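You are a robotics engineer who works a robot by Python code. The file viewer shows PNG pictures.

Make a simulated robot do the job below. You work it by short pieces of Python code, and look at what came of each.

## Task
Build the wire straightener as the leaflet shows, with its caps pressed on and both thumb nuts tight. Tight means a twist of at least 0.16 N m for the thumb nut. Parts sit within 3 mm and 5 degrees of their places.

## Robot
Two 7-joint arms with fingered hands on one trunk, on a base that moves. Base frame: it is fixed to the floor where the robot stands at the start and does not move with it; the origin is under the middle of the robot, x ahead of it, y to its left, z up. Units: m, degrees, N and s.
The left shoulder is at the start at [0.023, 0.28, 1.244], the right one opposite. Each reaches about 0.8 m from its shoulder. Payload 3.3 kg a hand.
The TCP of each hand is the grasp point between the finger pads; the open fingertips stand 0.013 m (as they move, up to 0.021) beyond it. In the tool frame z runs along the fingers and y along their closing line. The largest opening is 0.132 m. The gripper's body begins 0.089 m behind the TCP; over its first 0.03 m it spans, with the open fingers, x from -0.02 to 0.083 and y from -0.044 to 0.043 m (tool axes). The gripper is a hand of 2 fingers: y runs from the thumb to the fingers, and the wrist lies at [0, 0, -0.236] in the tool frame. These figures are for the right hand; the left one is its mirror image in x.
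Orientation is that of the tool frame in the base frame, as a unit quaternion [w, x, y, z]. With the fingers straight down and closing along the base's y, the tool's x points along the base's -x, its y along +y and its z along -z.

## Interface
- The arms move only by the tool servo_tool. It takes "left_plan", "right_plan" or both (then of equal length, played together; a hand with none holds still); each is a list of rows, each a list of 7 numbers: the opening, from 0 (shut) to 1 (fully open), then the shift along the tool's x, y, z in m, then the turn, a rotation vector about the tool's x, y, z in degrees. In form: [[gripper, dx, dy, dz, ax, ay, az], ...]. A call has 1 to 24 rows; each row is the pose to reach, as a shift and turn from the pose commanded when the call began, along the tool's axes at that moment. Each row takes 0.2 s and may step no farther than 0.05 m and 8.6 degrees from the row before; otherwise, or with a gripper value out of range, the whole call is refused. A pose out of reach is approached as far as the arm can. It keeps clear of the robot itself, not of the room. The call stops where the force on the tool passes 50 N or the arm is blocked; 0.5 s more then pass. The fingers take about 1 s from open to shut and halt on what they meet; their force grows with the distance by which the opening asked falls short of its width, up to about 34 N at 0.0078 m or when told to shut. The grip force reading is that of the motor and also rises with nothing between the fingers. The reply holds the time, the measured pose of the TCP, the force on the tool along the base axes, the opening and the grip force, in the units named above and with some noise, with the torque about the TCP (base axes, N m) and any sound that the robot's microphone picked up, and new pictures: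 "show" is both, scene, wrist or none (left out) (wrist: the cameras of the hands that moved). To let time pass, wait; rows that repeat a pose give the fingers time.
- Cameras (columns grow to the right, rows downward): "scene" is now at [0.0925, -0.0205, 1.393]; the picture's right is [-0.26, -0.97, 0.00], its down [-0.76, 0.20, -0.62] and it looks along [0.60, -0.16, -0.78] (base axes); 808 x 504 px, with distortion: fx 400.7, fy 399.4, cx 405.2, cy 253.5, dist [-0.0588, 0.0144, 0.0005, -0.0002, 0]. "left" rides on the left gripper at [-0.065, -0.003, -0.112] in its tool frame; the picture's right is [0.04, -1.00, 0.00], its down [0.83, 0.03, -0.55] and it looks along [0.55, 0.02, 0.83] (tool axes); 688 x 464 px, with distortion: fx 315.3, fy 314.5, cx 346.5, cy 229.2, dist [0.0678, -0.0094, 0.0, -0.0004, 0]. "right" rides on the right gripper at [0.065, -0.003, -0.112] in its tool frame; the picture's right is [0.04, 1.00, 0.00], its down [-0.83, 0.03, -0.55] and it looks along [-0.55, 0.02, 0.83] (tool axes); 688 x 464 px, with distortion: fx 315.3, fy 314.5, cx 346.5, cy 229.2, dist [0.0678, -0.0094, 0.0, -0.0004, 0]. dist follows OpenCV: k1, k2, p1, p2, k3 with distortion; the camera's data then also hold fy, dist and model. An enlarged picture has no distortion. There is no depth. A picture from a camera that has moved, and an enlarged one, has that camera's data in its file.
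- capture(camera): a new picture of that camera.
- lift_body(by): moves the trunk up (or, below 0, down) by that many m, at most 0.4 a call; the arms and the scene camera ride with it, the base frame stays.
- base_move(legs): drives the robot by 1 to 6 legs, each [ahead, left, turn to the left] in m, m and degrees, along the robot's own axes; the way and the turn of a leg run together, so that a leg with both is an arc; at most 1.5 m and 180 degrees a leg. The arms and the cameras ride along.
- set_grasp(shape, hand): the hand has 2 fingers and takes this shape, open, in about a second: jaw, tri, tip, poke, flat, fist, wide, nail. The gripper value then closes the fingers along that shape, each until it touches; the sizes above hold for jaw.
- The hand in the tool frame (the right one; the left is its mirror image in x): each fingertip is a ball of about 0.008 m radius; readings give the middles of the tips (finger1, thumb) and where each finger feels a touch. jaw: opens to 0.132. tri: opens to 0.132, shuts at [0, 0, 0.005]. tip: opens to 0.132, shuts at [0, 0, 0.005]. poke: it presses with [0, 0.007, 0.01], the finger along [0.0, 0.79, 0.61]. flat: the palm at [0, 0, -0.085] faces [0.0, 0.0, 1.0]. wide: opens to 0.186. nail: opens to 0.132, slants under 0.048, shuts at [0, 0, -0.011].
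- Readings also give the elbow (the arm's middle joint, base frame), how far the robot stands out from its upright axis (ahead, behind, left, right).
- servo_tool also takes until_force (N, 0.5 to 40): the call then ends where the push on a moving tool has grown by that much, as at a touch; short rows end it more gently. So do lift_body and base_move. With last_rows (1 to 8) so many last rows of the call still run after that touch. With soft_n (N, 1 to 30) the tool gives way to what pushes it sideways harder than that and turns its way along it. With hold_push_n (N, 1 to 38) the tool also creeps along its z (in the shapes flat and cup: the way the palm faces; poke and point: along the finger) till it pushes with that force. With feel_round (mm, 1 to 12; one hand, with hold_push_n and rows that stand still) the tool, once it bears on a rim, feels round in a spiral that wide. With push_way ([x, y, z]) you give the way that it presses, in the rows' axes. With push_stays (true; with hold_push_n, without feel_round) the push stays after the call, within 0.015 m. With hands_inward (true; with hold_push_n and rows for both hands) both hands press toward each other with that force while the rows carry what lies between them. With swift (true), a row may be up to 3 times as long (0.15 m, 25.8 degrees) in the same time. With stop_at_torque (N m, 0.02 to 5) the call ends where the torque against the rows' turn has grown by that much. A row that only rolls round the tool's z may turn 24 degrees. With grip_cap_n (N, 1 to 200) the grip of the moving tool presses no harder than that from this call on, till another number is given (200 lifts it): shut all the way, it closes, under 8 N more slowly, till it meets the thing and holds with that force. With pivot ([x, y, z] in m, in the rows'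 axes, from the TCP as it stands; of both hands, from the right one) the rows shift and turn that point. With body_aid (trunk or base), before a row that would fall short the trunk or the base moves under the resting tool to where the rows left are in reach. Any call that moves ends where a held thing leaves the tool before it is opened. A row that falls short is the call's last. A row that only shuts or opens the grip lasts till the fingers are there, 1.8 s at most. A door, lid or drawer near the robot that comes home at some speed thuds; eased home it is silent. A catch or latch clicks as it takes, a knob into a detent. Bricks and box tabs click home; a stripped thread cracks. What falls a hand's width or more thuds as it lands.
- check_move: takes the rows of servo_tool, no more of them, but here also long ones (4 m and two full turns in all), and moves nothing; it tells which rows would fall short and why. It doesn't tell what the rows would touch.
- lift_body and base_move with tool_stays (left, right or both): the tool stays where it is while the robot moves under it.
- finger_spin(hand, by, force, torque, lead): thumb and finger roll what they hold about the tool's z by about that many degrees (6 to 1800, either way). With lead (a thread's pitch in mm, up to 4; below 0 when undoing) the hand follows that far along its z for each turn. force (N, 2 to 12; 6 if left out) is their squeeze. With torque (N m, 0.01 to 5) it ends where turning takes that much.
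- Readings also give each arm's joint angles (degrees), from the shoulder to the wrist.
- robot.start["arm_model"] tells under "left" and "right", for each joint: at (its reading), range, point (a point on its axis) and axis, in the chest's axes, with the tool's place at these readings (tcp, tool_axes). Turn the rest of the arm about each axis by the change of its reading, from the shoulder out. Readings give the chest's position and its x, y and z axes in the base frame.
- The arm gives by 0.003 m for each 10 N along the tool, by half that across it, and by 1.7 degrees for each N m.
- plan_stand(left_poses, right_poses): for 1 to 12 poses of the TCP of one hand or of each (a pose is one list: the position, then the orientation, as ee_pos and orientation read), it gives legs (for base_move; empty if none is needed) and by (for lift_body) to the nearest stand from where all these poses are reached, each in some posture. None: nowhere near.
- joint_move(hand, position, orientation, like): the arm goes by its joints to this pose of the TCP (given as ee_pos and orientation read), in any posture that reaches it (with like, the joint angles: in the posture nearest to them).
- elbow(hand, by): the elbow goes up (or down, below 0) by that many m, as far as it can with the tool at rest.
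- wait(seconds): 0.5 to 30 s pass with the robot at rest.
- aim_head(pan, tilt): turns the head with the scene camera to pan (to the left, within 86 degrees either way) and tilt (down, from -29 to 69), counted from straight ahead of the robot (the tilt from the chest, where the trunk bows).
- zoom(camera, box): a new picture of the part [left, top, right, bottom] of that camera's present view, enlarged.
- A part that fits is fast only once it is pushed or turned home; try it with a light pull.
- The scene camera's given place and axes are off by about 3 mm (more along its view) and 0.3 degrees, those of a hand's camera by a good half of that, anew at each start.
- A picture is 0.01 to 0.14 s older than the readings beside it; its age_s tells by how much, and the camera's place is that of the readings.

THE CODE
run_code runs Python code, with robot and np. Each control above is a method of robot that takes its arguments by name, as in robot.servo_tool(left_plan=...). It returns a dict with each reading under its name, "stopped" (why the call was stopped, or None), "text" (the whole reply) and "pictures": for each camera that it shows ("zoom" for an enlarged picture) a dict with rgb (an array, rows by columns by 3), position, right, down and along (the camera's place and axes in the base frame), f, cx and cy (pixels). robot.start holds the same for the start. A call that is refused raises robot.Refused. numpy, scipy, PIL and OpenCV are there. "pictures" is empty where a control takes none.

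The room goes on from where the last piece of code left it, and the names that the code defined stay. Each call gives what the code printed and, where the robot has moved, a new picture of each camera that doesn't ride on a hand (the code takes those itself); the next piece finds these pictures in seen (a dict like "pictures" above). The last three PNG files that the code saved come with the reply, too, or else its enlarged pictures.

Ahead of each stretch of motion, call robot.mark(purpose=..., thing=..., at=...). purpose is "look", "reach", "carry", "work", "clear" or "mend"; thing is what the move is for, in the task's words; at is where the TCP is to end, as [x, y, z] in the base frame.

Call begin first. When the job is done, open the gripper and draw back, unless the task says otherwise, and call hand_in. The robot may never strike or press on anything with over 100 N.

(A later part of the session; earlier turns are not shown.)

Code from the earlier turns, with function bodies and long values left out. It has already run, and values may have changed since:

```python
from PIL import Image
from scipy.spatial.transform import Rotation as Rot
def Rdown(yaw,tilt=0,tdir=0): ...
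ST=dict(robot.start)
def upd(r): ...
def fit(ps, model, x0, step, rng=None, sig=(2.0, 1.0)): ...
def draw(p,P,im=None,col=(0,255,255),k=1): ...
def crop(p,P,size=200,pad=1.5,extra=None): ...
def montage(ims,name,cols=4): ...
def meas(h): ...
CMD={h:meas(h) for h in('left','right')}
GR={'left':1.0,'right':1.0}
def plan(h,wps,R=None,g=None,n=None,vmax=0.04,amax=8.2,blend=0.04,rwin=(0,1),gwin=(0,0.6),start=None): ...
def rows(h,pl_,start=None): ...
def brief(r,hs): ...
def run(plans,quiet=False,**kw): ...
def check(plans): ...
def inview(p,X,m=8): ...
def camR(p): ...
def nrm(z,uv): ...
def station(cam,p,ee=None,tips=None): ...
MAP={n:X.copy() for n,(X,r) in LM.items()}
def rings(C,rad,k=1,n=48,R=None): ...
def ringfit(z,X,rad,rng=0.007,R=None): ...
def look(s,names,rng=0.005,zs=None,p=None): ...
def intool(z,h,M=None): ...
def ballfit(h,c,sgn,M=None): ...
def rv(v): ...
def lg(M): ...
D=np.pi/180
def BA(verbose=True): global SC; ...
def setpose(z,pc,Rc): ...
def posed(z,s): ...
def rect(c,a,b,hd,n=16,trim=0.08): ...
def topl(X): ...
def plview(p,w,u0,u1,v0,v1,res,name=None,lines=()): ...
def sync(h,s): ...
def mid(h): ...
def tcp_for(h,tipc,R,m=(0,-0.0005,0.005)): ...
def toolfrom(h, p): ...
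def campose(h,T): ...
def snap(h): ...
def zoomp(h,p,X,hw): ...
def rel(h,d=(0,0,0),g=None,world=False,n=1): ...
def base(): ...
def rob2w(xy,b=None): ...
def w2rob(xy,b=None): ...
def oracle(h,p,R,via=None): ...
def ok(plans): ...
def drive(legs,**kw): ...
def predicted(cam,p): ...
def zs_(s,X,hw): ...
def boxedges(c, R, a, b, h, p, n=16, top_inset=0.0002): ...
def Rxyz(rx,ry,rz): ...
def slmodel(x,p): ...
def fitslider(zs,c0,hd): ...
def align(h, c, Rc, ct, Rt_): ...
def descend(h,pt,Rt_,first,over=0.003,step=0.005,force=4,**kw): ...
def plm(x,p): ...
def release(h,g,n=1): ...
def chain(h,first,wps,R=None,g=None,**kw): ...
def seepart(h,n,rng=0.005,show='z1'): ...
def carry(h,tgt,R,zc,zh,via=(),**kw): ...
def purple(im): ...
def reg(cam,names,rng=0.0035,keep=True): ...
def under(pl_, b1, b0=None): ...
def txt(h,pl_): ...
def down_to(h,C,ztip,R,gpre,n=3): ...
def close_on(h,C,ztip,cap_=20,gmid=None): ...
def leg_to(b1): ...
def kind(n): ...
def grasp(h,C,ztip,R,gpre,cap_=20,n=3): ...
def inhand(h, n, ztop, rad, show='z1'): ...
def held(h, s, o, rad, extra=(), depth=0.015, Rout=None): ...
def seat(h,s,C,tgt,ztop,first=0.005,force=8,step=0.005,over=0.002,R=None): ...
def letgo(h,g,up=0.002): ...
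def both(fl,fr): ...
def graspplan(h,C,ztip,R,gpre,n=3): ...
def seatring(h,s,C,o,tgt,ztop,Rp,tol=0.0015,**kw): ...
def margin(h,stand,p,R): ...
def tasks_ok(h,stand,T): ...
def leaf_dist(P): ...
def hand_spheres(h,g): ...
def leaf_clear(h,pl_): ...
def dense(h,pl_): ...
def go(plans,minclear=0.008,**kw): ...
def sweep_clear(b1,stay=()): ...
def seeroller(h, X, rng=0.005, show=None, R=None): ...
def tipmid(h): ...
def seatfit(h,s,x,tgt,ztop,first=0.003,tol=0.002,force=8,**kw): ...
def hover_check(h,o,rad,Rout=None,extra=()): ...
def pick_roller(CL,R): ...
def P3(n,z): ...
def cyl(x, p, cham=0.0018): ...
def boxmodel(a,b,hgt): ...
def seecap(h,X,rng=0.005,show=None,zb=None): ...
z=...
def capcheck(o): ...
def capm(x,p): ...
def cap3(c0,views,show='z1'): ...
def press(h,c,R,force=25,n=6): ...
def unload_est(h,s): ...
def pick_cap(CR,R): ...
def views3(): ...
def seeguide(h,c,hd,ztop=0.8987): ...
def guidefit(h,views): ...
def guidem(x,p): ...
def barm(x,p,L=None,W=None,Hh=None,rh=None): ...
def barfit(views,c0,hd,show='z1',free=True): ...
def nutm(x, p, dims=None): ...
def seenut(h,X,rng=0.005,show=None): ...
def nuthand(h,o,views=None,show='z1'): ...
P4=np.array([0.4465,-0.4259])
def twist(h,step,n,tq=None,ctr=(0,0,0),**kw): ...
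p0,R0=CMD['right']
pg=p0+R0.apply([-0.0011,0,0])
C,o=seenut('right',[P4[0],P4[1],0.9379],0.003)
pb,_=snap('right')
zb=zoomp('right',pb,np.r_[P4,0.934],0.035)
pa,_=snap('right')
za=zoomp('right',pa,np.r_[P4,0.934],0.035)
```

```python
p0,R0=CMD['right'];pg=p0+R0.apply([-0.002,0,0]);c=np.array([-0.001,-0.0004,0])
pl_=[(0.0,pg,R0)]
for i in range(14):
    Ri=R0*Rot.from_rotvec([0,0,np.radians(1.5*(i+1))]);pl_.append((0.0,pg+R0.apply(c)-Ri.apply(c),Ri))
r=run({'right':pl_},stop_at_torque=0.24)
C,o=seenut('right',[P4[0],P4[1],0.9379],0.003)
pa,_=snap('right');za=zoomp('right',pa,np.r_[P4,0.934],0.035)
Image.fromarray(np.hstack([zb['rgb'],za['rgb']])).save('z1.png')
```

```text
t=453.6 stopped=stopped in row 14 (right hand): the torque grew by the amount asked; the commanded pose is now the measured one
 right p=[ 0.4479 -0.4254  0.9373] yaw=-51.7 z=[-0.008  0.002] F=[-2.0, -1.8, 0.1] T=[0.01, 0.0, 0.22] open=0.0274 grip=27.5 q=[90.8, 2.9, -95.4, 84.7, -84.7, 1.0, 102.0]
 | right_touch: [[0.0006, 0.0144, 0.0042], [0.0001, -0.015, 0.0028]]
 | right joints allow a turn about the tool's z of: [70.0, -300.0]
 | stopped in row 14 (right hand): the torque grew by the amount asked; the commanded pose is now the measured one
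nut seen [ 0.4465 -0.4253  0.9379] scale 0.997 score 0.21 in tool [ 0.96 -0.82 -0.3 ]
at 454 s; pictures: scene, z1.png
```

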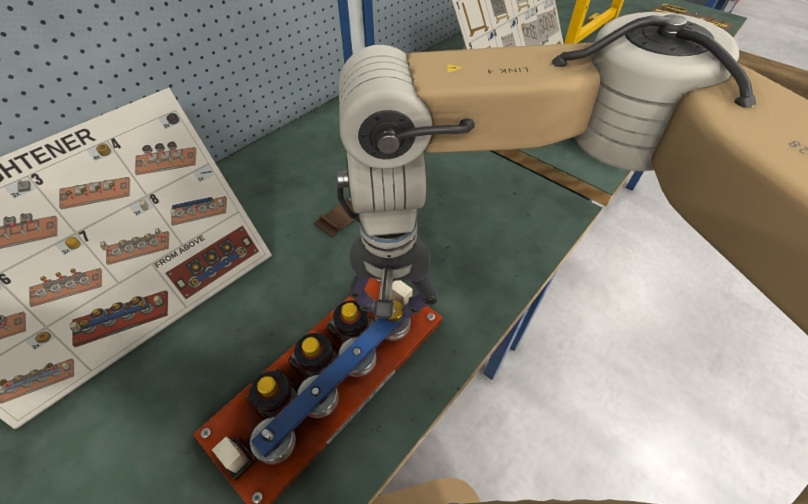

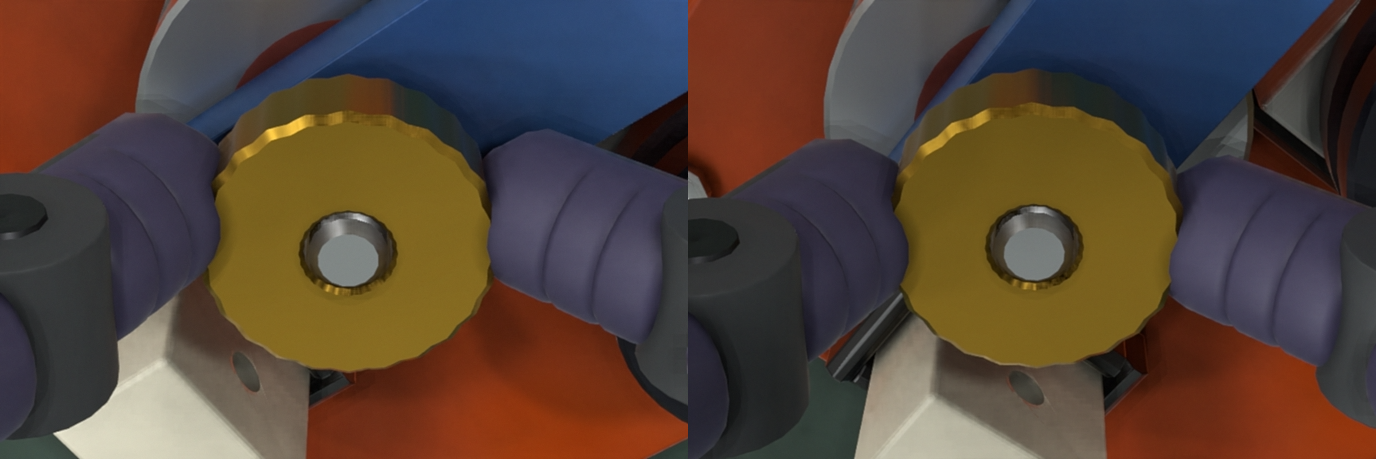

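```python
p0,R0=CMD['right']
REST=np.array([0.42,-0.60,1.02])
robot.mark(purpose='clear',thing='right thumb nut',at=REST.tolist())
GR['right']=0.32
pl_=[(0.32,p0,R0)]+plan('right',[p0+[0,0,0.06],REST],Rdown(-40),0.45,rwin=(0.3,1),gwin=(0.3,1),blend=0.035)
print(txt('right',pl_))
r=go({'right':pl_})
CL,_=seenut('left',MAP['nut1'],show='z1')
print(ST['left_fingertips'])
```

```text
every row is in reach
t=456.5 stopped=None
 right p=[ 0.4189 -0.6018  1.0203] yaw=-40.3 z=[0.    0.006] F=[-0.1, 0.3, -0.1] T=[-0.01, -0.01, -0.03] open=0.0585 grip=0.0 q=[114.6, 23.7, -118.4, 88.1, -72.0, 22.6, 71.7]
 | right joints allow a turn about the tool's z of: [100.0, -250.0]
nut seen [0.808  0.1239 0.8741] scale 0.995 score 0.25 in tool [ 2.74 -4.71 28.82]
[[-0.0006, 0.0293, 0.0056], [0.0004, -0.0305, 0.006]]
at 457 s; pictures: scene, z1.png
```

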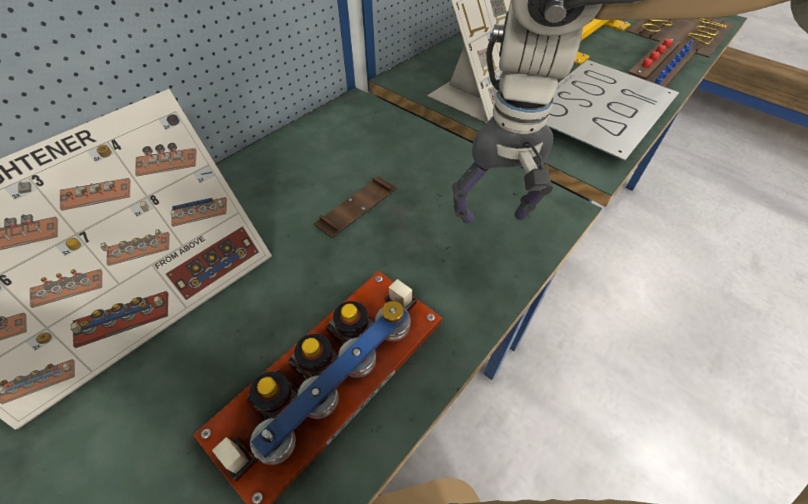

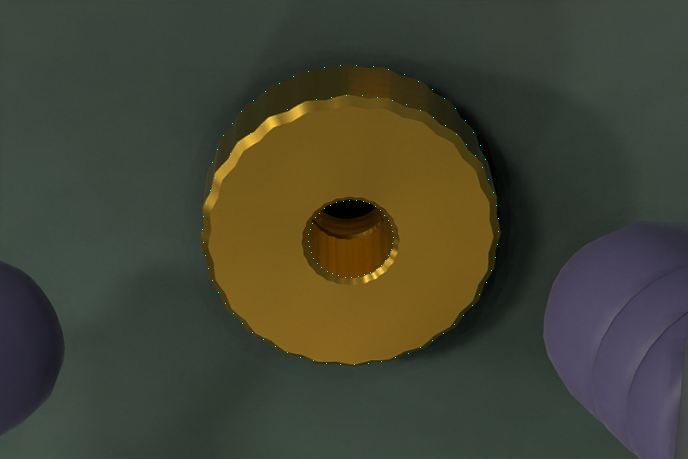

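```python
RgL=Rdown(90)
pl_=graspplan('left',CL,0.870,RgL,0.29)
robot.mark(purpose='reach',thing='left thumb nut',at=pl_[-1][1].tolist())
r=go({'left':pl_},grip_cap_n=12)
_,oL=seenut('left',np.r_[tipmid('left')[:2],0.8741],0.003,'z1')
print(ST['left_fingertips'])
```

```text
t=459.3 stopped=None
 left p=[0.8089 0.1231 0.8742] yaw=90.0 z=[0. 0.] F=[0.2, -0.2, 0.1] T=[0.03, 0.0, 0.0] open=0.0259 grip=12.1 q=[92.0, 54.0, -126.3, 51.4, -61.4, 21.7, -55.8]
 | left_touch: [[0.0001, 0.0151, 0.0047], [0.0002, -0.0134, 0.0038]]
 | left joints allow a turn about the tool's z of: [120.0, -260.0]
nut seen [0.8078 0.1246 0.8741] scale 0.992 score 0.24 in tool [-0.39  0.34 -0.01]
[[-0.0007, 0.0203, 0.0044], [0.0002, -0.0197, 0.0046]]
at 459 s; pictures: scene, z1.png
```

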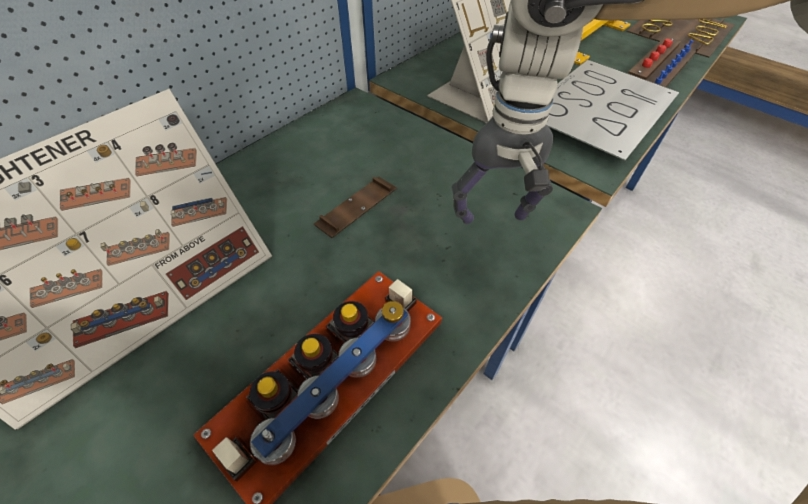

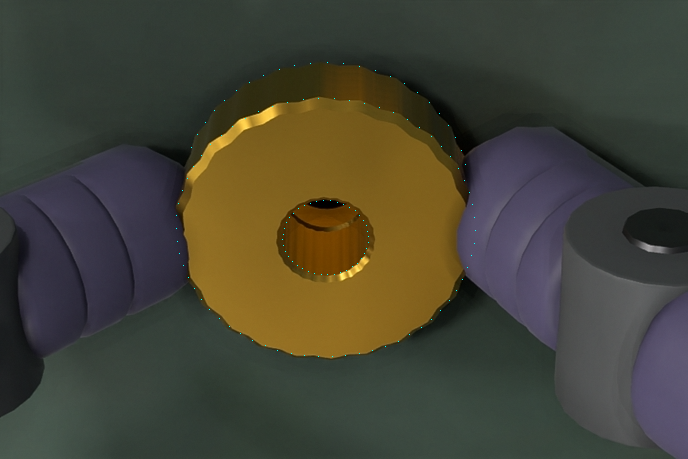

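```python
P1=MAP['p1'].copy()
def hovp(R,o,gap=0.009): return P1+[0,0,gap+0.0154]-R.apply(o)
for yaw in(120,150,170,190):
    R_=Rdown(yaw);hv=hovp(R_,oL);p0=CMD['left'][0]
    pl_=plan('left',[p0+[0,0,0.03],(0.755,0.14,0.915),(0.655,0.07,0.95),(0.53,-0.14,0.98),[hv[0],hv[1],0.98],hv],R_,rwin=(0.3,0.92),blend=0.045,vmax=0.045)
    print(yaw,len(pl_),'leaf',round(leaf_clear('left',dense('left',pl_)),3),txt('left',pl_))
    # roll range at the stud
    pz=hovp(R_,oL,-0.017)
    ex=pl_[3::4]+[pl_[-1]]+[(0,pz,R_)]+[(0,pz,R_*Rot.from_rotvec([0,0,np.radians(a)])) for a in range(30,331,30)]
    print('   roll:',len(ex),txt('left',ex))
```

```text
120 16 leaf 0.025 every row is in reach
   roll: 17 left hand would fall short: row 14, 15 (row 14: joint 5, 7 at its end (1 is at the shoulder); short by 0.001 m and 34.0 degrees; another posture of the arm reaches the last pose; with body_aid the robot looks for a place from which the rows are in reach)
150 16 leaf 0.025 every row is in reach
   roll: 17 left hand would fall short: row 15, 16 (row 15: joint 5, 7 at its end (1 is at the shoulder); short by 0.002 m and 34.0 degrees; another posture of the arm reaches the last pose; with body_aid the robot looks for a place from which the rows are in reach)
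170 18 leaf 0.025 every row is in reach
   roll: 17 left hand would fall short: row 15, 16, 17 (row 15: joint 5, 7 at its end (1 is at the shoulder); short by 0.002 m and 54.0 degrees; another posture of the arm reaches the last pose; with body_aid the robot looks for a place from which the rows are in reach)
190 22 leaf 0.025 every row is in reach
   roll: 18 left hand would fall short: row 17, 18 (row 17: joint 5, 7 at its end (1 is at the shoulder); short by 0.002 m and 44.0 degrees; another posture of the arm reaches the last pose; with body_aid the robot looks for a place from which the rows are in reach)
at 459 s; pictures: scene
```

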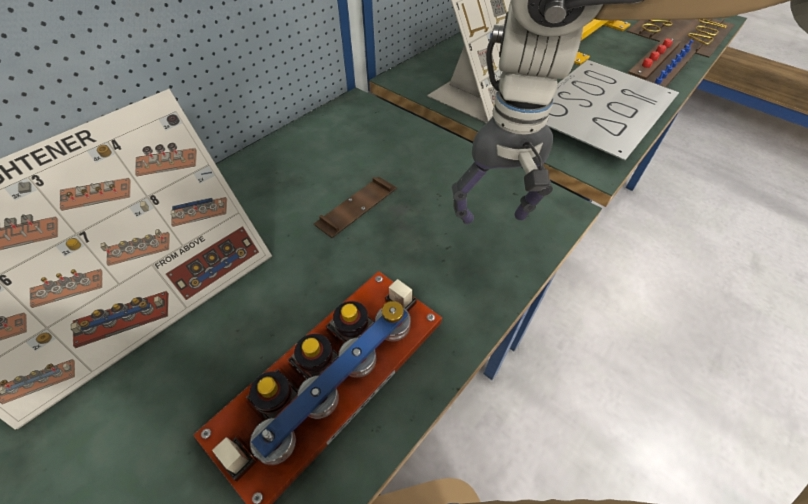

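```python
RL=Rdown(145);hv=hovp(RL,oL);p0=CMD['left'][0]
pl_=plan('left',[p0+[0,0,0.03],(0.755,0.14,0.915),(0.655,0.07,0.95),(0.53,-0.14,0.98),[hv[0],hv[1],0.98],hv],RL,rwin=(0.3,0.92),blend=0.045,vmax=0.045)
robot.mark(purpose='carry',thing='left thumb nut',at=(hv-[0,0,0.021]).tolist())
r=go({'left':pl_})
sh=reg('left',['s1','s2','s3','s4','p2','p3']);ss=reg('scene',['s1','s2','s3','s4','p2','p3'])
x,oL2=nuthand('left',oL,[sh,ss])
print('nut - stud',(x[:3]-P1)*1000)
```

```text
t=463.6 stopped=None
 left p=[ 0.4373 -0.2116  0.9628] yaw=145.2 z=[0.003 0.003] F=[0.4, -0.9, -0.1] T=[0.0, 0.0, -0.02] open=0.0259 grip=12.1 q=[105.5, 6.2, -104.8, 126.9, -71.0, 4.0, 115.9]
 | left_touch: [[-0.0002, 0.0154, 0.0058], [0.0, -0.0146, 0.0036]]
 | left joints allow a turn about the tool's z of: [290.0, -50.0]
left reg d [-0.4 -0.4  0.9] [ 0.   -0.02 -0.06] ['s1', 's2', 's4'] max res 0.03 tool [ 0.4363 -0.2115  0.964 ]
scene reg d [ 0.4  0.  -0. ] [ 0.   -0.02  0.06] ['s3', 's4'] max res 0.02 tool 
nut [ 0.436  -0.2122  0.9636  1.2022 -2.3924] 0.2 in tool [0.13 0.68 0.48]
nut - stud [-0.0878 -2.1196 23.6337]
at 464 s; pictures: scene, z1.png
```

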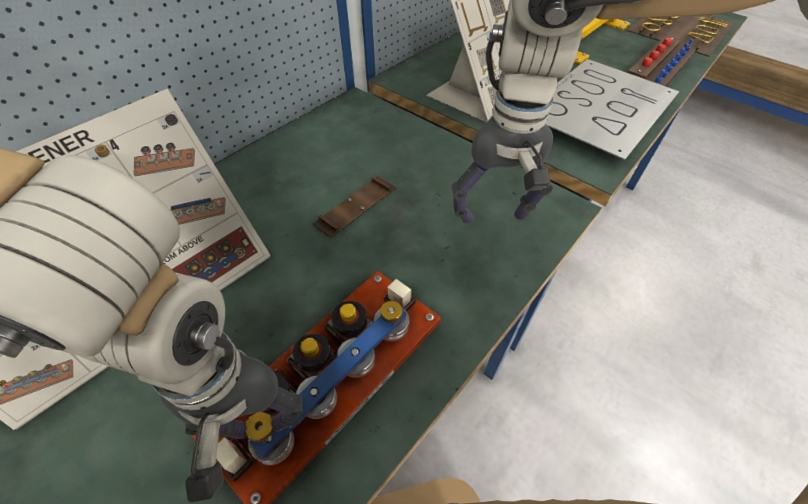

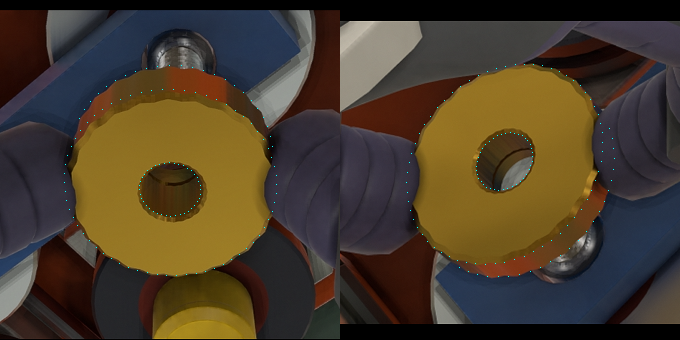

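```python
c0=sh['tool'][0]+sh['tool'][1]@oL
zz=[zs_(v,c0-[0,0,.004],0.035) for v in (sh,ss)]
ay=sh['tool'][1][:,1];res=[]
for a in(-20,-14,-8,-4,0,4,8,14,20):
    Rn=Rot.from_rotvec(ay*np.radians(a));mid=c0-[0,0,0.005];c=mid+Rn.apply([0,0,0.005])
    e=Rn.as_rotvec()/D
    x_,sc=fit(zz,nutm,np.r_[c,e[0],e[1]],[3e-4,3e-4,5e-4,1,1],sig=(4.,2.,1.));res.append((sc,x_));print(a,x_,round(sc,3))
sc,x=max(res,key=lambda t:t[0])
Image.fromarray(np.hstack([draw(p,nutm(x,p)[0])[:459] for p in zz])).save('z1.png')
```

```text
-20 [ 0.436  -0.2122  0.9635  1.1854 -2.4147] 0.199
-14 [ 0.436  -0.2122  0.9635  1.1825 -2.3806] 0.199
-8 [ 0.436  -0.2122  0.9635  1.1818 -2.3978] 0.199
-4 [ 0.436  -0.2122  0.9635  1.1814 -2.3973] 0.199
0 [ 0.436  -0.2122  0.9635  1.184  -2.3975] 0.199
4 [ 0.436  -0.2122  0.9635  1.185  -2.401 ] 0.199
8 [ 0.436  -0.2122  0.9635  1.183  -2.3905] 0.199
14 [ 0.436  -0.2122  0.9635  1.1862 -2.4055] 0.199
20 [  0.4353  -0.2109   0.9618 -13.3359 -14.3985] 0.141
at 464 s; pictures: z1.png
```

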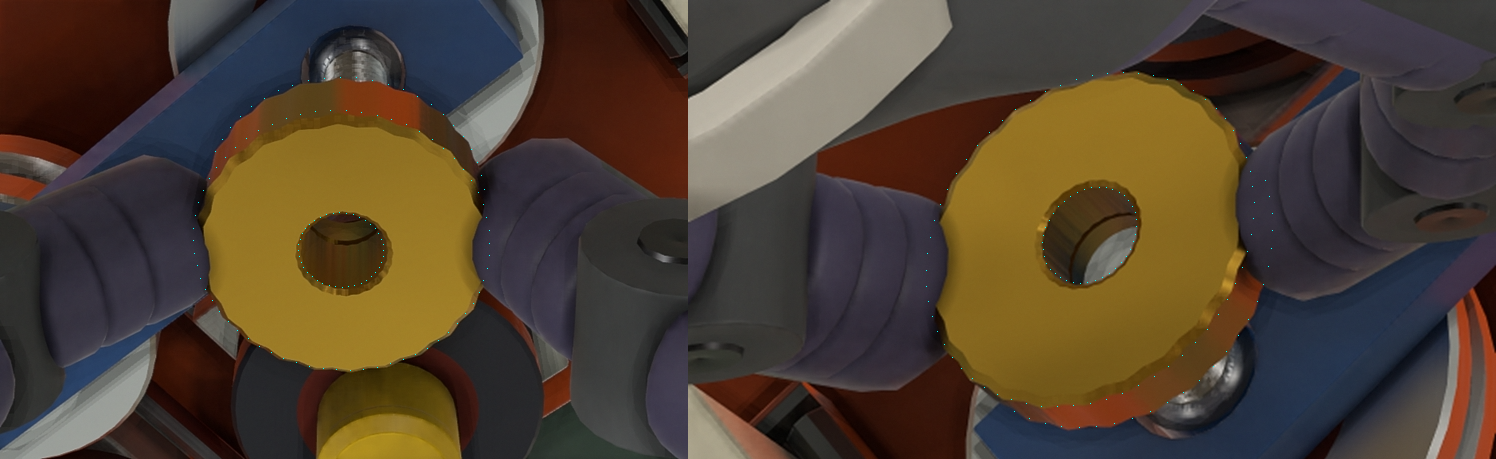

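```python
sync('left',sh)
p0,R0=CMD['left']
nc=np.array([0.4362,-0.2118,0.9637])
pt=p0+np.array([P1[0]-nc[0],P1[1]-nc[1],0.9433-nc[2]])
print(pt)
r=descend('left',pt,RL,0.005,over=0.003,step=0.004,force=4)
sh=reg('left',['s1','s2','s3','s4','p2','p3']);ss=reg('scene',['s1','s2','s3','s4','p2','p3'])
x,oL2=nuthand('left',oL,[sh,ss])
print('nut - stud',(x[:3]-P1)*1000)
```

```text
[ 0.4361 -0.2098  0.9436]
t=465.9 stopped=stopped in row 7 (left hand): the force on the tool changed by as much as was asked; the commanded pose now lies on the row's line, as far along as the tool got
 left p=[ 0.4363 -0.2092  0.9438] yaw=145.1 z=[-0.003 -0.001] F=[0.2, 1.0, 2.5] T=[0.01, -0.01, 0.01] open=0.0260 grip=12.0 q=[102.3, 6.3, -107.2, 126.0, -70.3, 0.0, 114.5]
 | left_touch: [[0.001, 0.0154, 0.0053], [-0.0001, -0.0142, 0.0035]]
 | left joints allow a turn about the tool's z of: [290.0, -60.0]
 | stopped in row 7 (left hand): the force on the tool changed by as much as was asked; the commanded pose now lies on the row's line, as far along as the tool got
  z left to go: 0.2 mm
left reg d [-0.3 -0.2 -0.1] [ 0.    0.01 -0.02] ['s1', 's2', 's4'] max res 0.02 tool [ 0.436  -0.2095  0.9436]
scene reg d [ 0.5 -0.   0.2] [ 0.04 -0.02  0.01] ['s3', 's4', 'p2', 'p3'] max res 0.11 tool 
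nut [ 0.436  -0.21    0.9437 -0.0013  0.0168] 0.22 in tool [ 0.29  0.43 -0.03]
nut - stud [-0.0953  0.0056  3.7438]
at 466 s; pictures: scene, z1.png
```

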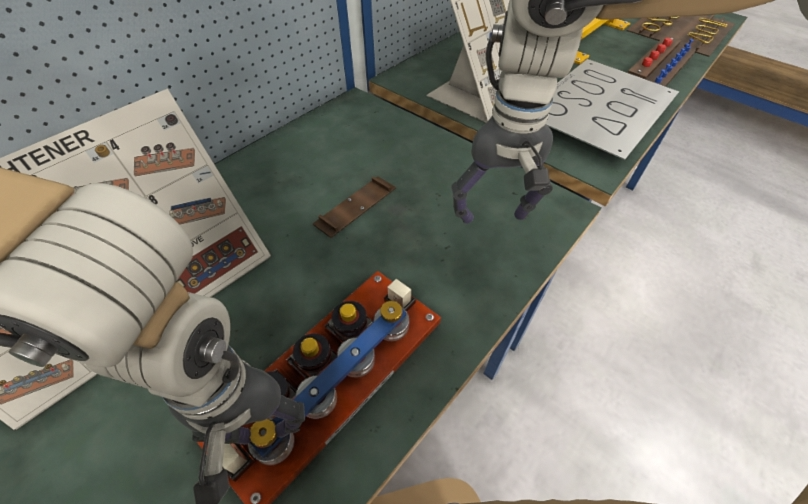

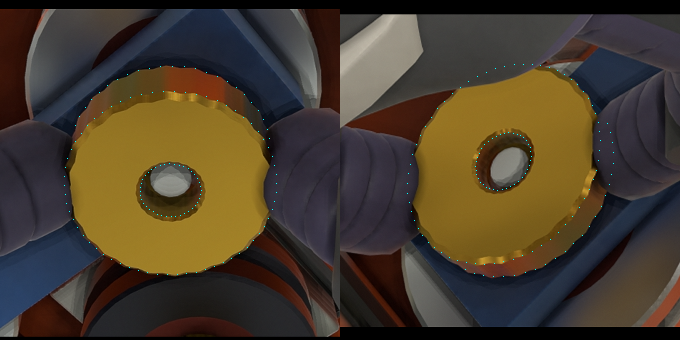

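```python
def rollrows(g,ang,dz=0.0,step=22.0,dxy=(0,0)):
    # eased roll about the tool's z
    n=int(np.ceil(abs(ang)/step))+1
    w=np.ones(n);w[0]=w[-1]=0.5
    if n<3: w=np.ones(n)
    e=np.cumsum(w)/w.sum()
    return [[float(g),float(dxy[0]*t),float(dxy[1]*t),float(dz*t),0.,0.,float(ang*t)] for t in e]
def doroll(h,rws,**kw):
    r=upd(robot.servo_tool(**{h+'_plan':rws},**kw));GR[h]=rws[-1][0];CMD[h]=meas(h);brief(r,[h]);return r
rw=rollrows(0,270,0.001)
print(robot.check_move(left_plan=rw)['text'][:400])
p0,R0=CMD['left']
print('leaf',leaf_clear('left',[(0.3,p0,R0*Rot.from_rotvec([0,0,np.radians(a)])) for a in range(0,360,15)]))
```

```text
every row is in reach
left fingertips at the last pose, as now bent (base frame): [[0.453, -0.221, 0.937], [0.42, -0.198, 0.938]]
leaf 0.23234840364578138
at 466 s; pictures: scene
```

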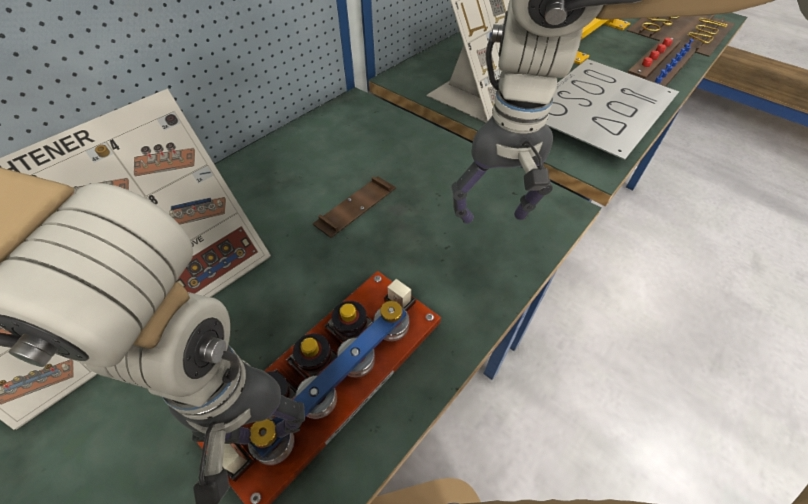

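```python
robot.mark(purpose='work',thing='left thumb nut',at=[0.4361,-0.21,0.938])
try:
    r=doroll('left',rollrows(0,270,0.00095),stop_at_torque=0.12)
except robot.Refused as e:
    print('refused',e)
def nutz(h='left',show='z1'):
    sh=reg(h,['s1','s2','s3','s4','p2','p3']);ss=reg('scene',['s1','s2','s3','s4','p2','p3'])
    c0=np.r_[P1[:2],NZ[0]]
    zz=[zs_(v,c0-[0,0,.004],0.035) for v in (sh,ss)]
    out=[]
    for i,z in enumerate(zz):
        m=lambda x,p:nutm([P1[0],P1[1],x[0],0,0],p)
        x,sc=fit(z,m,[c0[2]],[3e-4],sig=(4.,2.,1.));out.append((x[0],sc))
    print('nut top hand %.4f (%.2f) scene %.4f (%.2f)'%(*out[0],*out[1]))
    o=sh['tool'][1].T@(np.r_[P1[:2],out[0][0]]-sh['tool'][0]);print('in tool',(o*1000).round(2))
    if show: montage([crop(p,nutm([P1[0],P1[1],q[0],0,0],p)[0],340,1.6) for p,q in zip(zz,out)],show,2)
    return out,o,sh
NZ=[0.9428]
out,o,sh=nutz()
```

```text
t=469.1 stopped=None
 left p=[ 0.438  -0.2094  0.9433] yaw=-125.1 z=[-0.003  0.001] F=[-2.9, -0.5, 0.6] T=[0.0, 0.0, -0.01] open=0.0260 grip=11.8 q=[112.0, 2.2, -118.1, 126.7, -56.0, 1.9, -153.9]
 | left_touch: [[-0.0006, 0.0139, 0.0056], [-0.0003, -0.0151, 0.0049]]
 | left joints allow a turn about the tool's z of: [20.0, -330.0]
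left reg d [-0.8 -0.5 -0.2] [-0.04  0.    0.02] ['s1', 's2', 'p2'] max res 0.04 tool [ 0.4358 -0.2103  0.9429]
scene reg d [0.6 0.  0.2] [ 0.02 -0.01  0.02] ['s3', 's4', 'p3'] max res 0.04 tool 
nut top hand 0.9424 (0.23) scene 0.9422 (0.21)
in tool [0.37 0.01 0.48]
at 469 s; pictures: scene, z1.png
```

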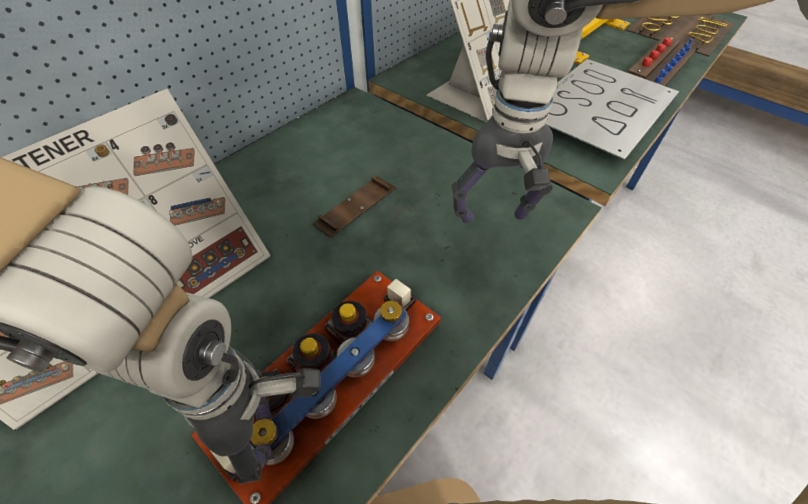

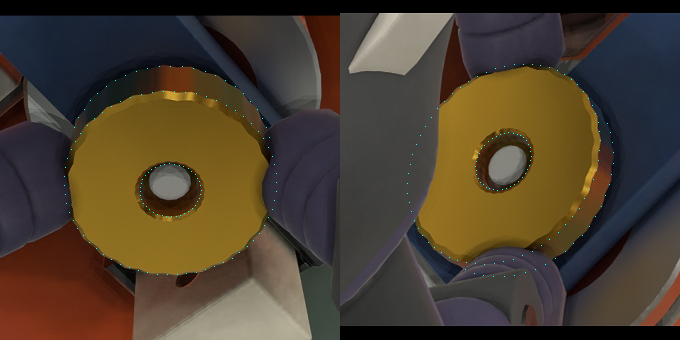

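```python
def back(h='left',J=160,g=0.30):
    a=J-ST[h+'_joint angles'][6]
    return doroll(h,[[g,0,0,0,0,0,0]]+rollrows(g,-a,0,step=23.5))
def regrip(o,cap=12,h='left',zt=0.0003):
    d=[float(o[0]),float(o[1]),float(o[2]-zt)]
    if np.linalg.norm(d)<0.0006: rws=[[0,0,0,0,0,0,0]]
    else: rws=[[0.27]+d+[0,0,0],[0]+d+[0,0,0]]
    return doroll(h,rws,grip_cap_n=cap)
r=back()
NZ[0]=0.9423
out,o,sh=nutz()
print(ST['left_fingertips'])
```

```text
t=473.3 stopped=None
 left p=[ 0.4366 -0.2105  0.9422] yaw=-171.1 z=[-0.008 -0.005] F=[0.1, 0.4, -1.0] T=[0.01, -0.01, -0.02] open=0.0410 grip=0.0 q=[102.6, 6.2, -108.2, 125.9, -69.0, -0.1, 158.2]
 | left joints allow a turn about the tool's z of: [330.0, -10.0]
left reg d [-0.5  0.5 -0. ] [0.02 0.01 0.03] ['s1', 's2', 'p2'] max res 0.02 tool [ 0.4356 -0.2101  0.9419]
scene reg d [ 0.8 -0.   0.3] [ 0.04 -0.    0.01] ['s3', 's4', 'p2'] max res 0.06 tool 
nut top hand 0.9425 (0.27) scene 0.9427 (0.14)
in tool [ 0.42  0.05 -0.6 ]
[[0.0, 0.0278, 0.0052], [-0.0003, -0.0294, 0.0034]]
at 473 s; pictures: scene, z1.png
```

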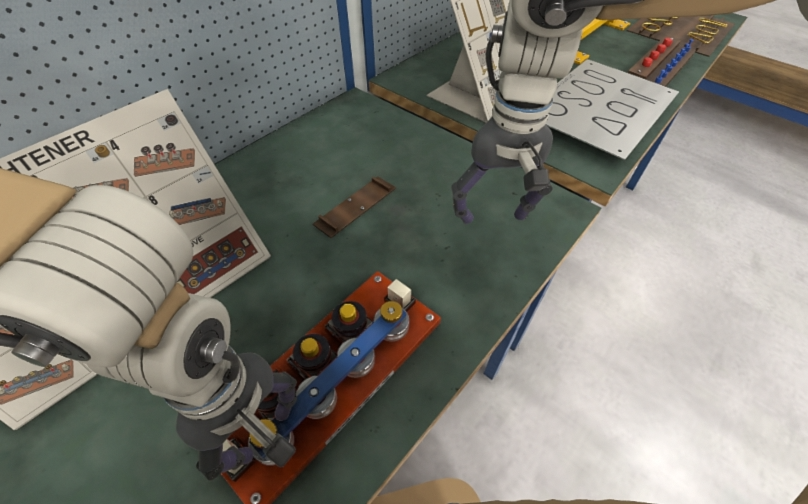

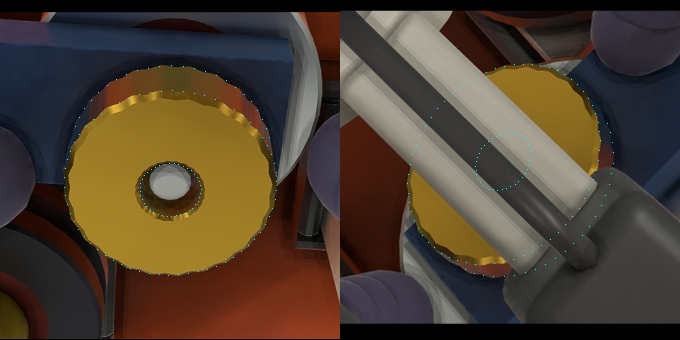

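```python
def fwd(ang,cap=10,tq=0.12,d=(0,0,0),h='left'):
    rws=[[0,0,0,0,0,0,0]]+rollrows(0,ang,ang/360*0.00125,step=23.5)
    return doroll(h,rws,grip_cap_n=cap,stop_at_torque=tq)
def back(h='left',J=162,g=0.30,dw=(0,0,0)):
    a=J-ST[h+'_joint angles'][6];d=meas(h)[1].inv().apply(dw)
    return doroll(h,[[g,0,0,0,0,0,0]]+rollrows(g,-a,d[2],step=23.5,dxy=d[:2]))
r=fwd(322)
NZ[0]-=0.0011
out,o,sh=nutz()
```

```text
t=477.9 stopped=None
 left p=[ 0.4373 -0.2098  0.9408] yaw=-133.1 z=[-0.008 -0.001] F=[0.0, -0.5, 0.0] T=[0.02, -0.01, 0.03] open=0.0246 grip=10.1 q=[115.9, 0.1, -122.4, 126.9, -49.6, 2.8, -161.3]
 | left_touch: [[0.0008, 0.0148, 0.005], [-0.001, -0.0152, 0.005]]
 | left joints allow a turn about the tool's z of: [10.0, -330.0]
left reg d [-1.1 -0.2  0.7] [ 0.01  0.03 -0.01] ['s1', 's2', 'p2'] max res 0.03 tool [ 0.4358 -0.2104  0.9409]
scene reg d [ 0.4 -0.  -0.1] [-0.   -0.02  0.06] ['s3', 's4'] max res 0.02 tool 
nut top hand 0.9412 (0.25) scene 0.9405 (0.24)
in tool [ 0.46 -0.1  -0.32]
at 478 s; pictures: scene, z1.png
```

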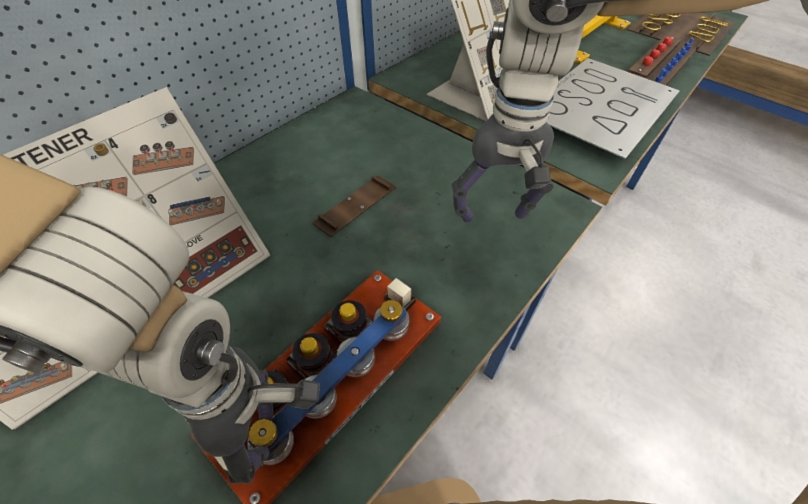

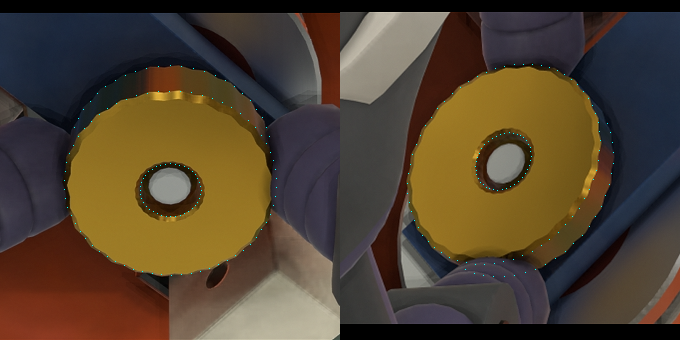

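```python
NZ[0]=0.9412
for i in range(2):
    r=back(dw=(0,0,0.0005 if i==0 else 0))
    out,o,sh=nutz(show=None)
    if r['stopped'] or np.abs(o[:2]).max()>0.0018: print('check');break
    r=fwd(321)
    NZ[0]-=0.0011
    out,o,sh=nutz()
    if r['stopped']: break
```

```text
t=482.2 stopped=None
 left p=[ 0.4365 -0.2093  0.9414] yaw=-169.6 z=[ 0.    -0.004] F=[-0.2, 0.8, 0.5] T=[-0.01, -0.02, 0.06] open=0.0402 grip=0.1 q=[102.6, 6.1, -107.5, 126.2, -69.9, 0.0, 160.2]
 | left joints allow a turn about the tool's z of: [330.0, -10.0]
left reg d [-0.7 -0.2  0.3] [ 0.    0.01 -0.02] ['s1', 's2', 'p2'] max res 0.01 tool [ 0.4356 -0.2095  0.9419]
scene reg d [ 0.9 -0.   0.3] [ 0.04 -0.   -0.  ] ['s3', 's4', 'p2'] max res 0.06 tool 
nut top hand 0.9413 (0.26) scene 0.9418 (0.13)
in tool [0.39 0.64 0.57]
t=486.7 stopped=None
 left p=[ 0.4359 -0.2099  0.9404] yaw=-131.0 z=[-0.005  0.002] F=[-0.5, -0.8, 0.7] T=[-0.02, -0.01, 0.03] open=0.0232 grip=9.8 q=[115.3, -0.3, -123.1, 126.5, -49.4, 2.3, -159.3]
 | left_touch: [[0.0002, 0.015, 0.0048], [0.0004, -0.0139, 0.0049]]
 | left joints allow a turn about the tool's z of: [10.0, -330.0]
left reg d [-0.4 -0.5 -0.4] [-0.03  0.    0.05] ['s1', 's2'] max res 0.02 tool [ 0.4356 -0.2102  0.9403]
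scene reg d [0.7 0.1 0.2] [ 0.03 -0.01  0.02] ['s3', 's4', 'p3'] max res 0.04 tool 
nut top hand 0.9399 (0.24) scene 0.9401 (0.22)
in tool [0.47 0.23 0.43]
t=490.9 stopped=None
 left p=[ 0.4356 -0.2096  0.9401] yaw=-169.1 z=[-0.002 -0.   ] F=[-0.2, 1.2, 0.6] T=[-0.05, 0.03, 0.0] open=0.0386 grip=0.1 q=[102.3, 5.8, -108.2, 125.9, -69.5, -0.4, 160.3]
 | left joints allow a turn about the tool's z of: [330.0, -10.0]
left reg d [-0.3  0.1  0.5] [ 0.    0.01 -0.06] ['s1', 's2', 'p2'] max res 0.04 tool [ 0.4353 -0.2096  0.9402]
scene reg d [ 0.8 -0.   0.3] [ 0.03 -0.    0.01] ['s3', 's4', 'p2'] max res 0.06 tool 
nut top hand 0.9402 (0.27) scene 0.9405 (0.14)
in tool [ 0.65  0.53 -0.07]
t=495.1 stopped=None
 left p=[ 0.4365 -0.2091  0.9397] yaw=-130.4 z=[-0.001 -0.003] F=[0.5, -1.8, -0.2] T=[-0.04, -0.01, -0.01] open=0.0253 grip=9.8 q=[114.4, -0.1, -122.5, 126.7, -50.5, 1.4, -158.7]
 | left_touch: [[-0.0017, 0.0151, 0.005], [0.0018, -0.0146, 0.0044]]
 | left joints allow a turn about the tool's z of: [10.0, -330.0]
left reg d [-0.9 -0.7 -0.1] [-0.03  0.04  0.01] ['s1', 's2'] max res 0.01 tool [ 0.4357 -0.2103  0.9391]
scene reg d [ 0.6 -0.2  0. ] [ 0.03 -0.02  0.03] ['s3', 's4', 'p3'] max res 0.04 tool 
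nut top hand 0.9391 (0.24) scene 0.9391 (0.21)
in tool [ 0.41  0.12 -0.02]
at 495 s; pictures: scene, z1.png
```

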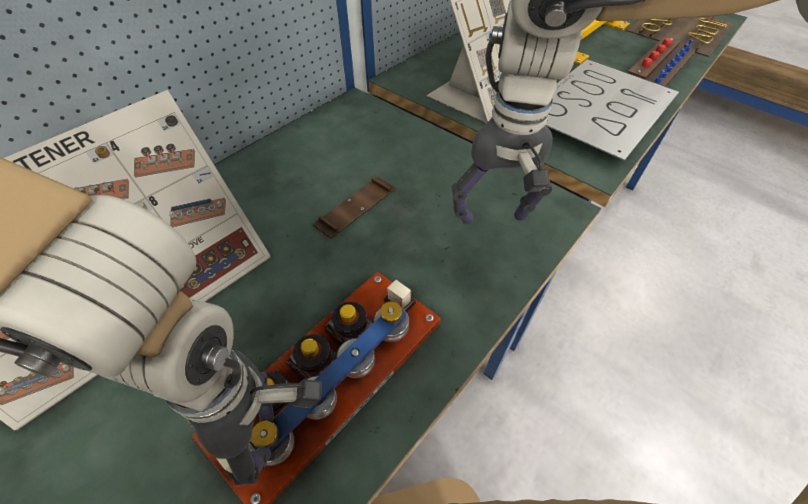

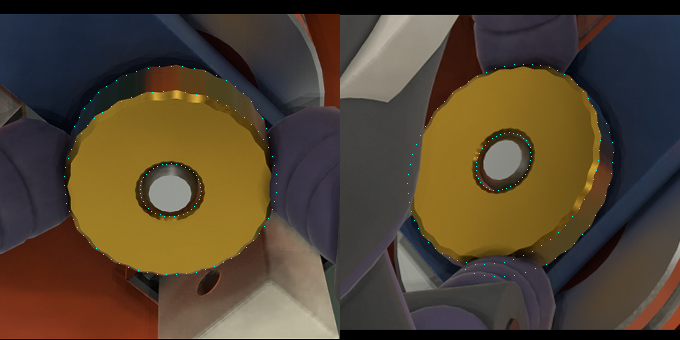

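```python
NZ[0]=0.9391
r=back(dw=(0.0004,-0.0003,0))
out,o,sh=nutz(show=None)
if np.abs(o[:2]).max()<0.0012:
    ang=np.cumsum([12]+[23.5]*8+[16,12]+[8]*12)
    rws=[[0,0,0,0,0,0,0]]+[[0,0,0,float(a/360*0.00125),0,0,float(a)] for a in ang]
    print(len(rws),ang[-1])
    r=doroll('left',rws,grip_cap_n=24,stop_at_torque=0.11)
    NZ[0]=0.938
    out,o,sh=nutz()
```

```text
t=499.4 stopped=None
 left p=[ 0.4369 -0.2093  0.9401] yaw=-169.8 z=[-0.004 -0.   ] F=[1.0, 0.3, -0.1] T=[0.02, -0.03, 0.02] open=0.0391 grip=0.0 q=[102.0, 5.9, -108.5, 125.5, -69.3, -0.7, 159.2]
 | left joints allow a turn about the tool's z of: [330.0, -10.0]
left reg d [-0.8 -0.1  0.1] [ 0.    0.01 -0.05] ['s1', 's2', 'p2'] max res 0.04 tool [ 0.436  -0.21    0.9397]
scene reg d [0.8 0.  0.3] [ 0.04 -0.01  0.  ] ['s3', 's4', 'p2'] max res 0.06 tool 
nut top hand 0.9392 (0.25) scene 0.9395 (0.14)
in tool [0.02 0.04 0.46]
24 324.0
t=503.0 stopped=stopped in row 13 (left hand): the torque grew by the amount asked; the commanded pose is now the measured one
 left p=[ 0.4378 -0.2097  0.9379] yaw=-25.4 z=[0.    0.002] F=[0.8, -0.4, 0.0] T=[-0.01, 0.01, -0.13] open=0.0248 grip=24.0 q=[110.8, 2.1, -117.6, 126.0, -57.1, 1.6, -54.6]
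 | left_touch: [[0.0007, 0.0143, 0.0053], [0.0001, -0.0142, 0.0045]]
 | left joints allow a turn about the tool's z of: [120.0, -230.0]
 | stopped in row 13 (left hand): the torque grew by the amount asked; the commanded pose is now the measured one
left reg d [-0.3 -0.7 -0.4] [-0.04  0.01  0.  ] ['s2'] max res 0.01 tool [ 0.4376 -0.2104  0.9376]
scene reg d [ 0.9 -0.   0.4] [ 0.04 -0.    0.  ] ['s3', 's4', 'p2'] max res 0.06 tool 
nut top hand 0.9376 (0.19) scene 0.9387 (0.23)
in tool [ 1.5  -0.34  0.  ]
at 503 s; pictures: scene, z1.png
```

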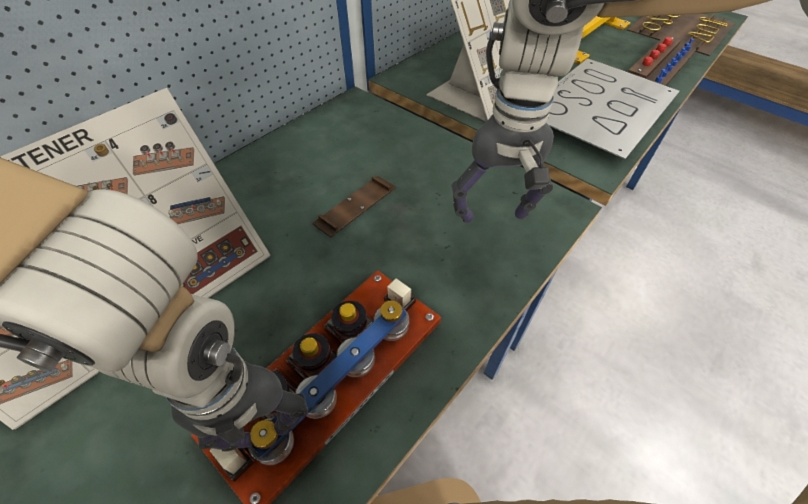

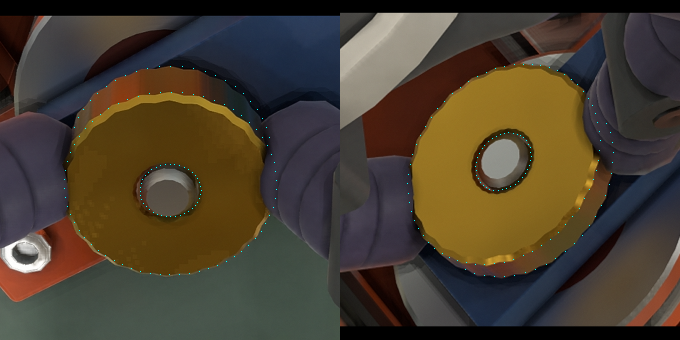

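```python
pb,_=snap('left');zb=zoomp('left',pb,np.r_[P1[:2],0.934],0.035)
rws=[[0,0,0,0,0,0,2.0*(i+1)] for i in range(24)]
r=doroll('left',rws,stop_at_torque=0.33)
pa,_=snap('left');za=zoomp('left',pa,np.r_[P1[:2],0.934],0.035)
Image.fromarray(np.hstack([zb['rgb'],za['rgb']])).save('z1.png')
```

```text
t=506.2 stopped=stopped in row 11 (left hand): the torque grew by the amount asked; the commanded pose is now the measured one
 left p=[ 0.4378 -0.2097  0.9378] yaw=-41.7 z=[0.001 0.002] F=[-1.9, -0.3, 0.6] T=[0.04, -0.03, 0.29] open=0.0248 grip=24.0 q=[111.1, 2.0, -118.1, 126.1, -56.6, 1.5, -70.9]
 | left_touch: [[-0.0001, 0.0139, 0.0047], [0.0012, -0.0153, 0.0035]]
 | left joints allow a turn about the tool's z of: [100.0, -240.0]
 | stopped in row 11 (left hand): the torque grew by the amount asked; the commanded pose is now the measured one
at 506 s; pictures: scene, z1.png
```

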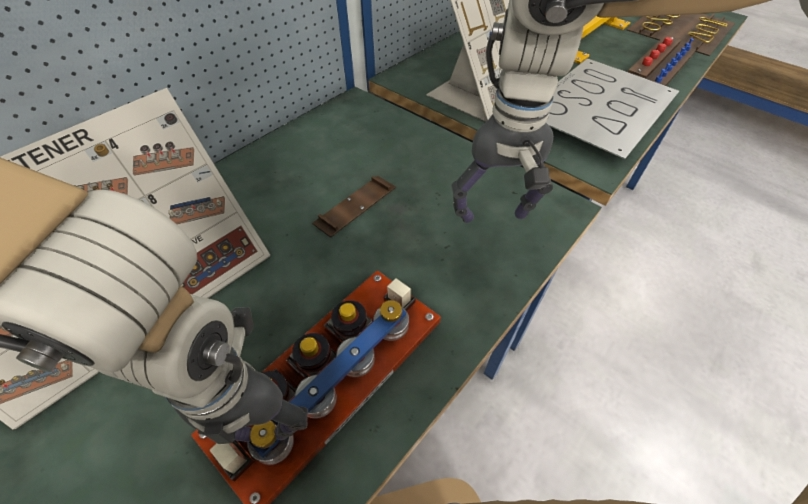

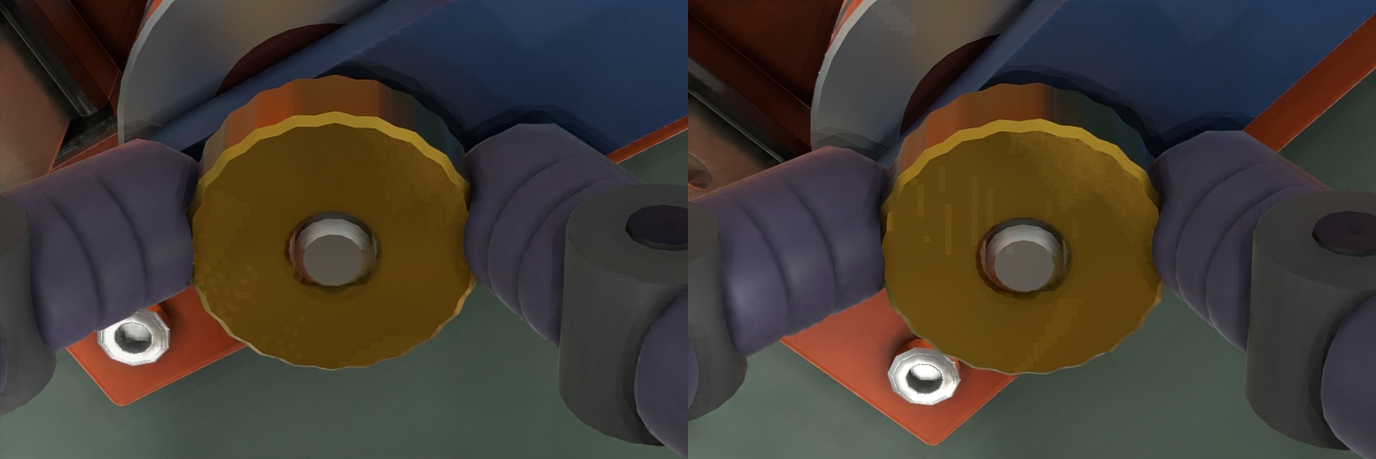

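```python
p0,R0=CMD['left']
RESTL=np.array([0.40,0.06,1.0])
GR['left']=0.32
pl_=[(0.32,p0,R0)]+plan('left',[p0+[0,0,0.055],RESTL],Rdown(0),0.45,rwin=(0.3,1),gwin=(0.3,1),blend=0.035)
print(txt('left',pl_), leaf_clear('left',dense('left',pl_)))
robot.mark(purpose='clear',thing='left thumb nut',at=RESTL.tolist())
r=go({'left':pl_})
ss=reg('scene',['s1','s2','s3','s4','p1','p2','p3','p4'])
z=zs_(ss,np.array([0.465,-0.317,0.90]),0.21);Image.fromarray(z['rgb']).save('f1.png')
```

```text
left hand would fall short: row 5, 6, 7, 8, 9, 10, 11 (row 5: joint 4 at its end (1 is at the shoulder); short by 0.014 m and 1.0 degrees; the last pose is in reach with the trunk moved by 0.2 m; with body_aid the robot looks for a place from which the rows are in reach) 0.24570774301977252
Traceback (most recent call last):
  File "code147", line 8, in <module>
    r=go({'left':pl_})
  File "code64", line 11, in go
    ok(plans);return run(plans,**kw)
    ~~^^^^^^^
  File "code31", line 4, in ok
    if not t.startswith('every row'): raise RuntimeError(t)
                                      ^^^^^^^^^^^^^^^^^^^^^
RuntimeError: left hand would fall short: row 5, 6, 7, 8, 9, 10, 11 (row 5: joint 4 at its end (1 is at the shoulder); short by 0.014 m and 1.0 degrees; the last pose is in reach with the trunk moved by 0.2 m; with body_aid the robot looks for a place from which the rows are in reach)
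left fingertips at the last pose, as now bent (base frame): [[0.402, 0.079, 0.994], [0.402, 0.04, 0.996]]
at 506 s; pictures: scene
```

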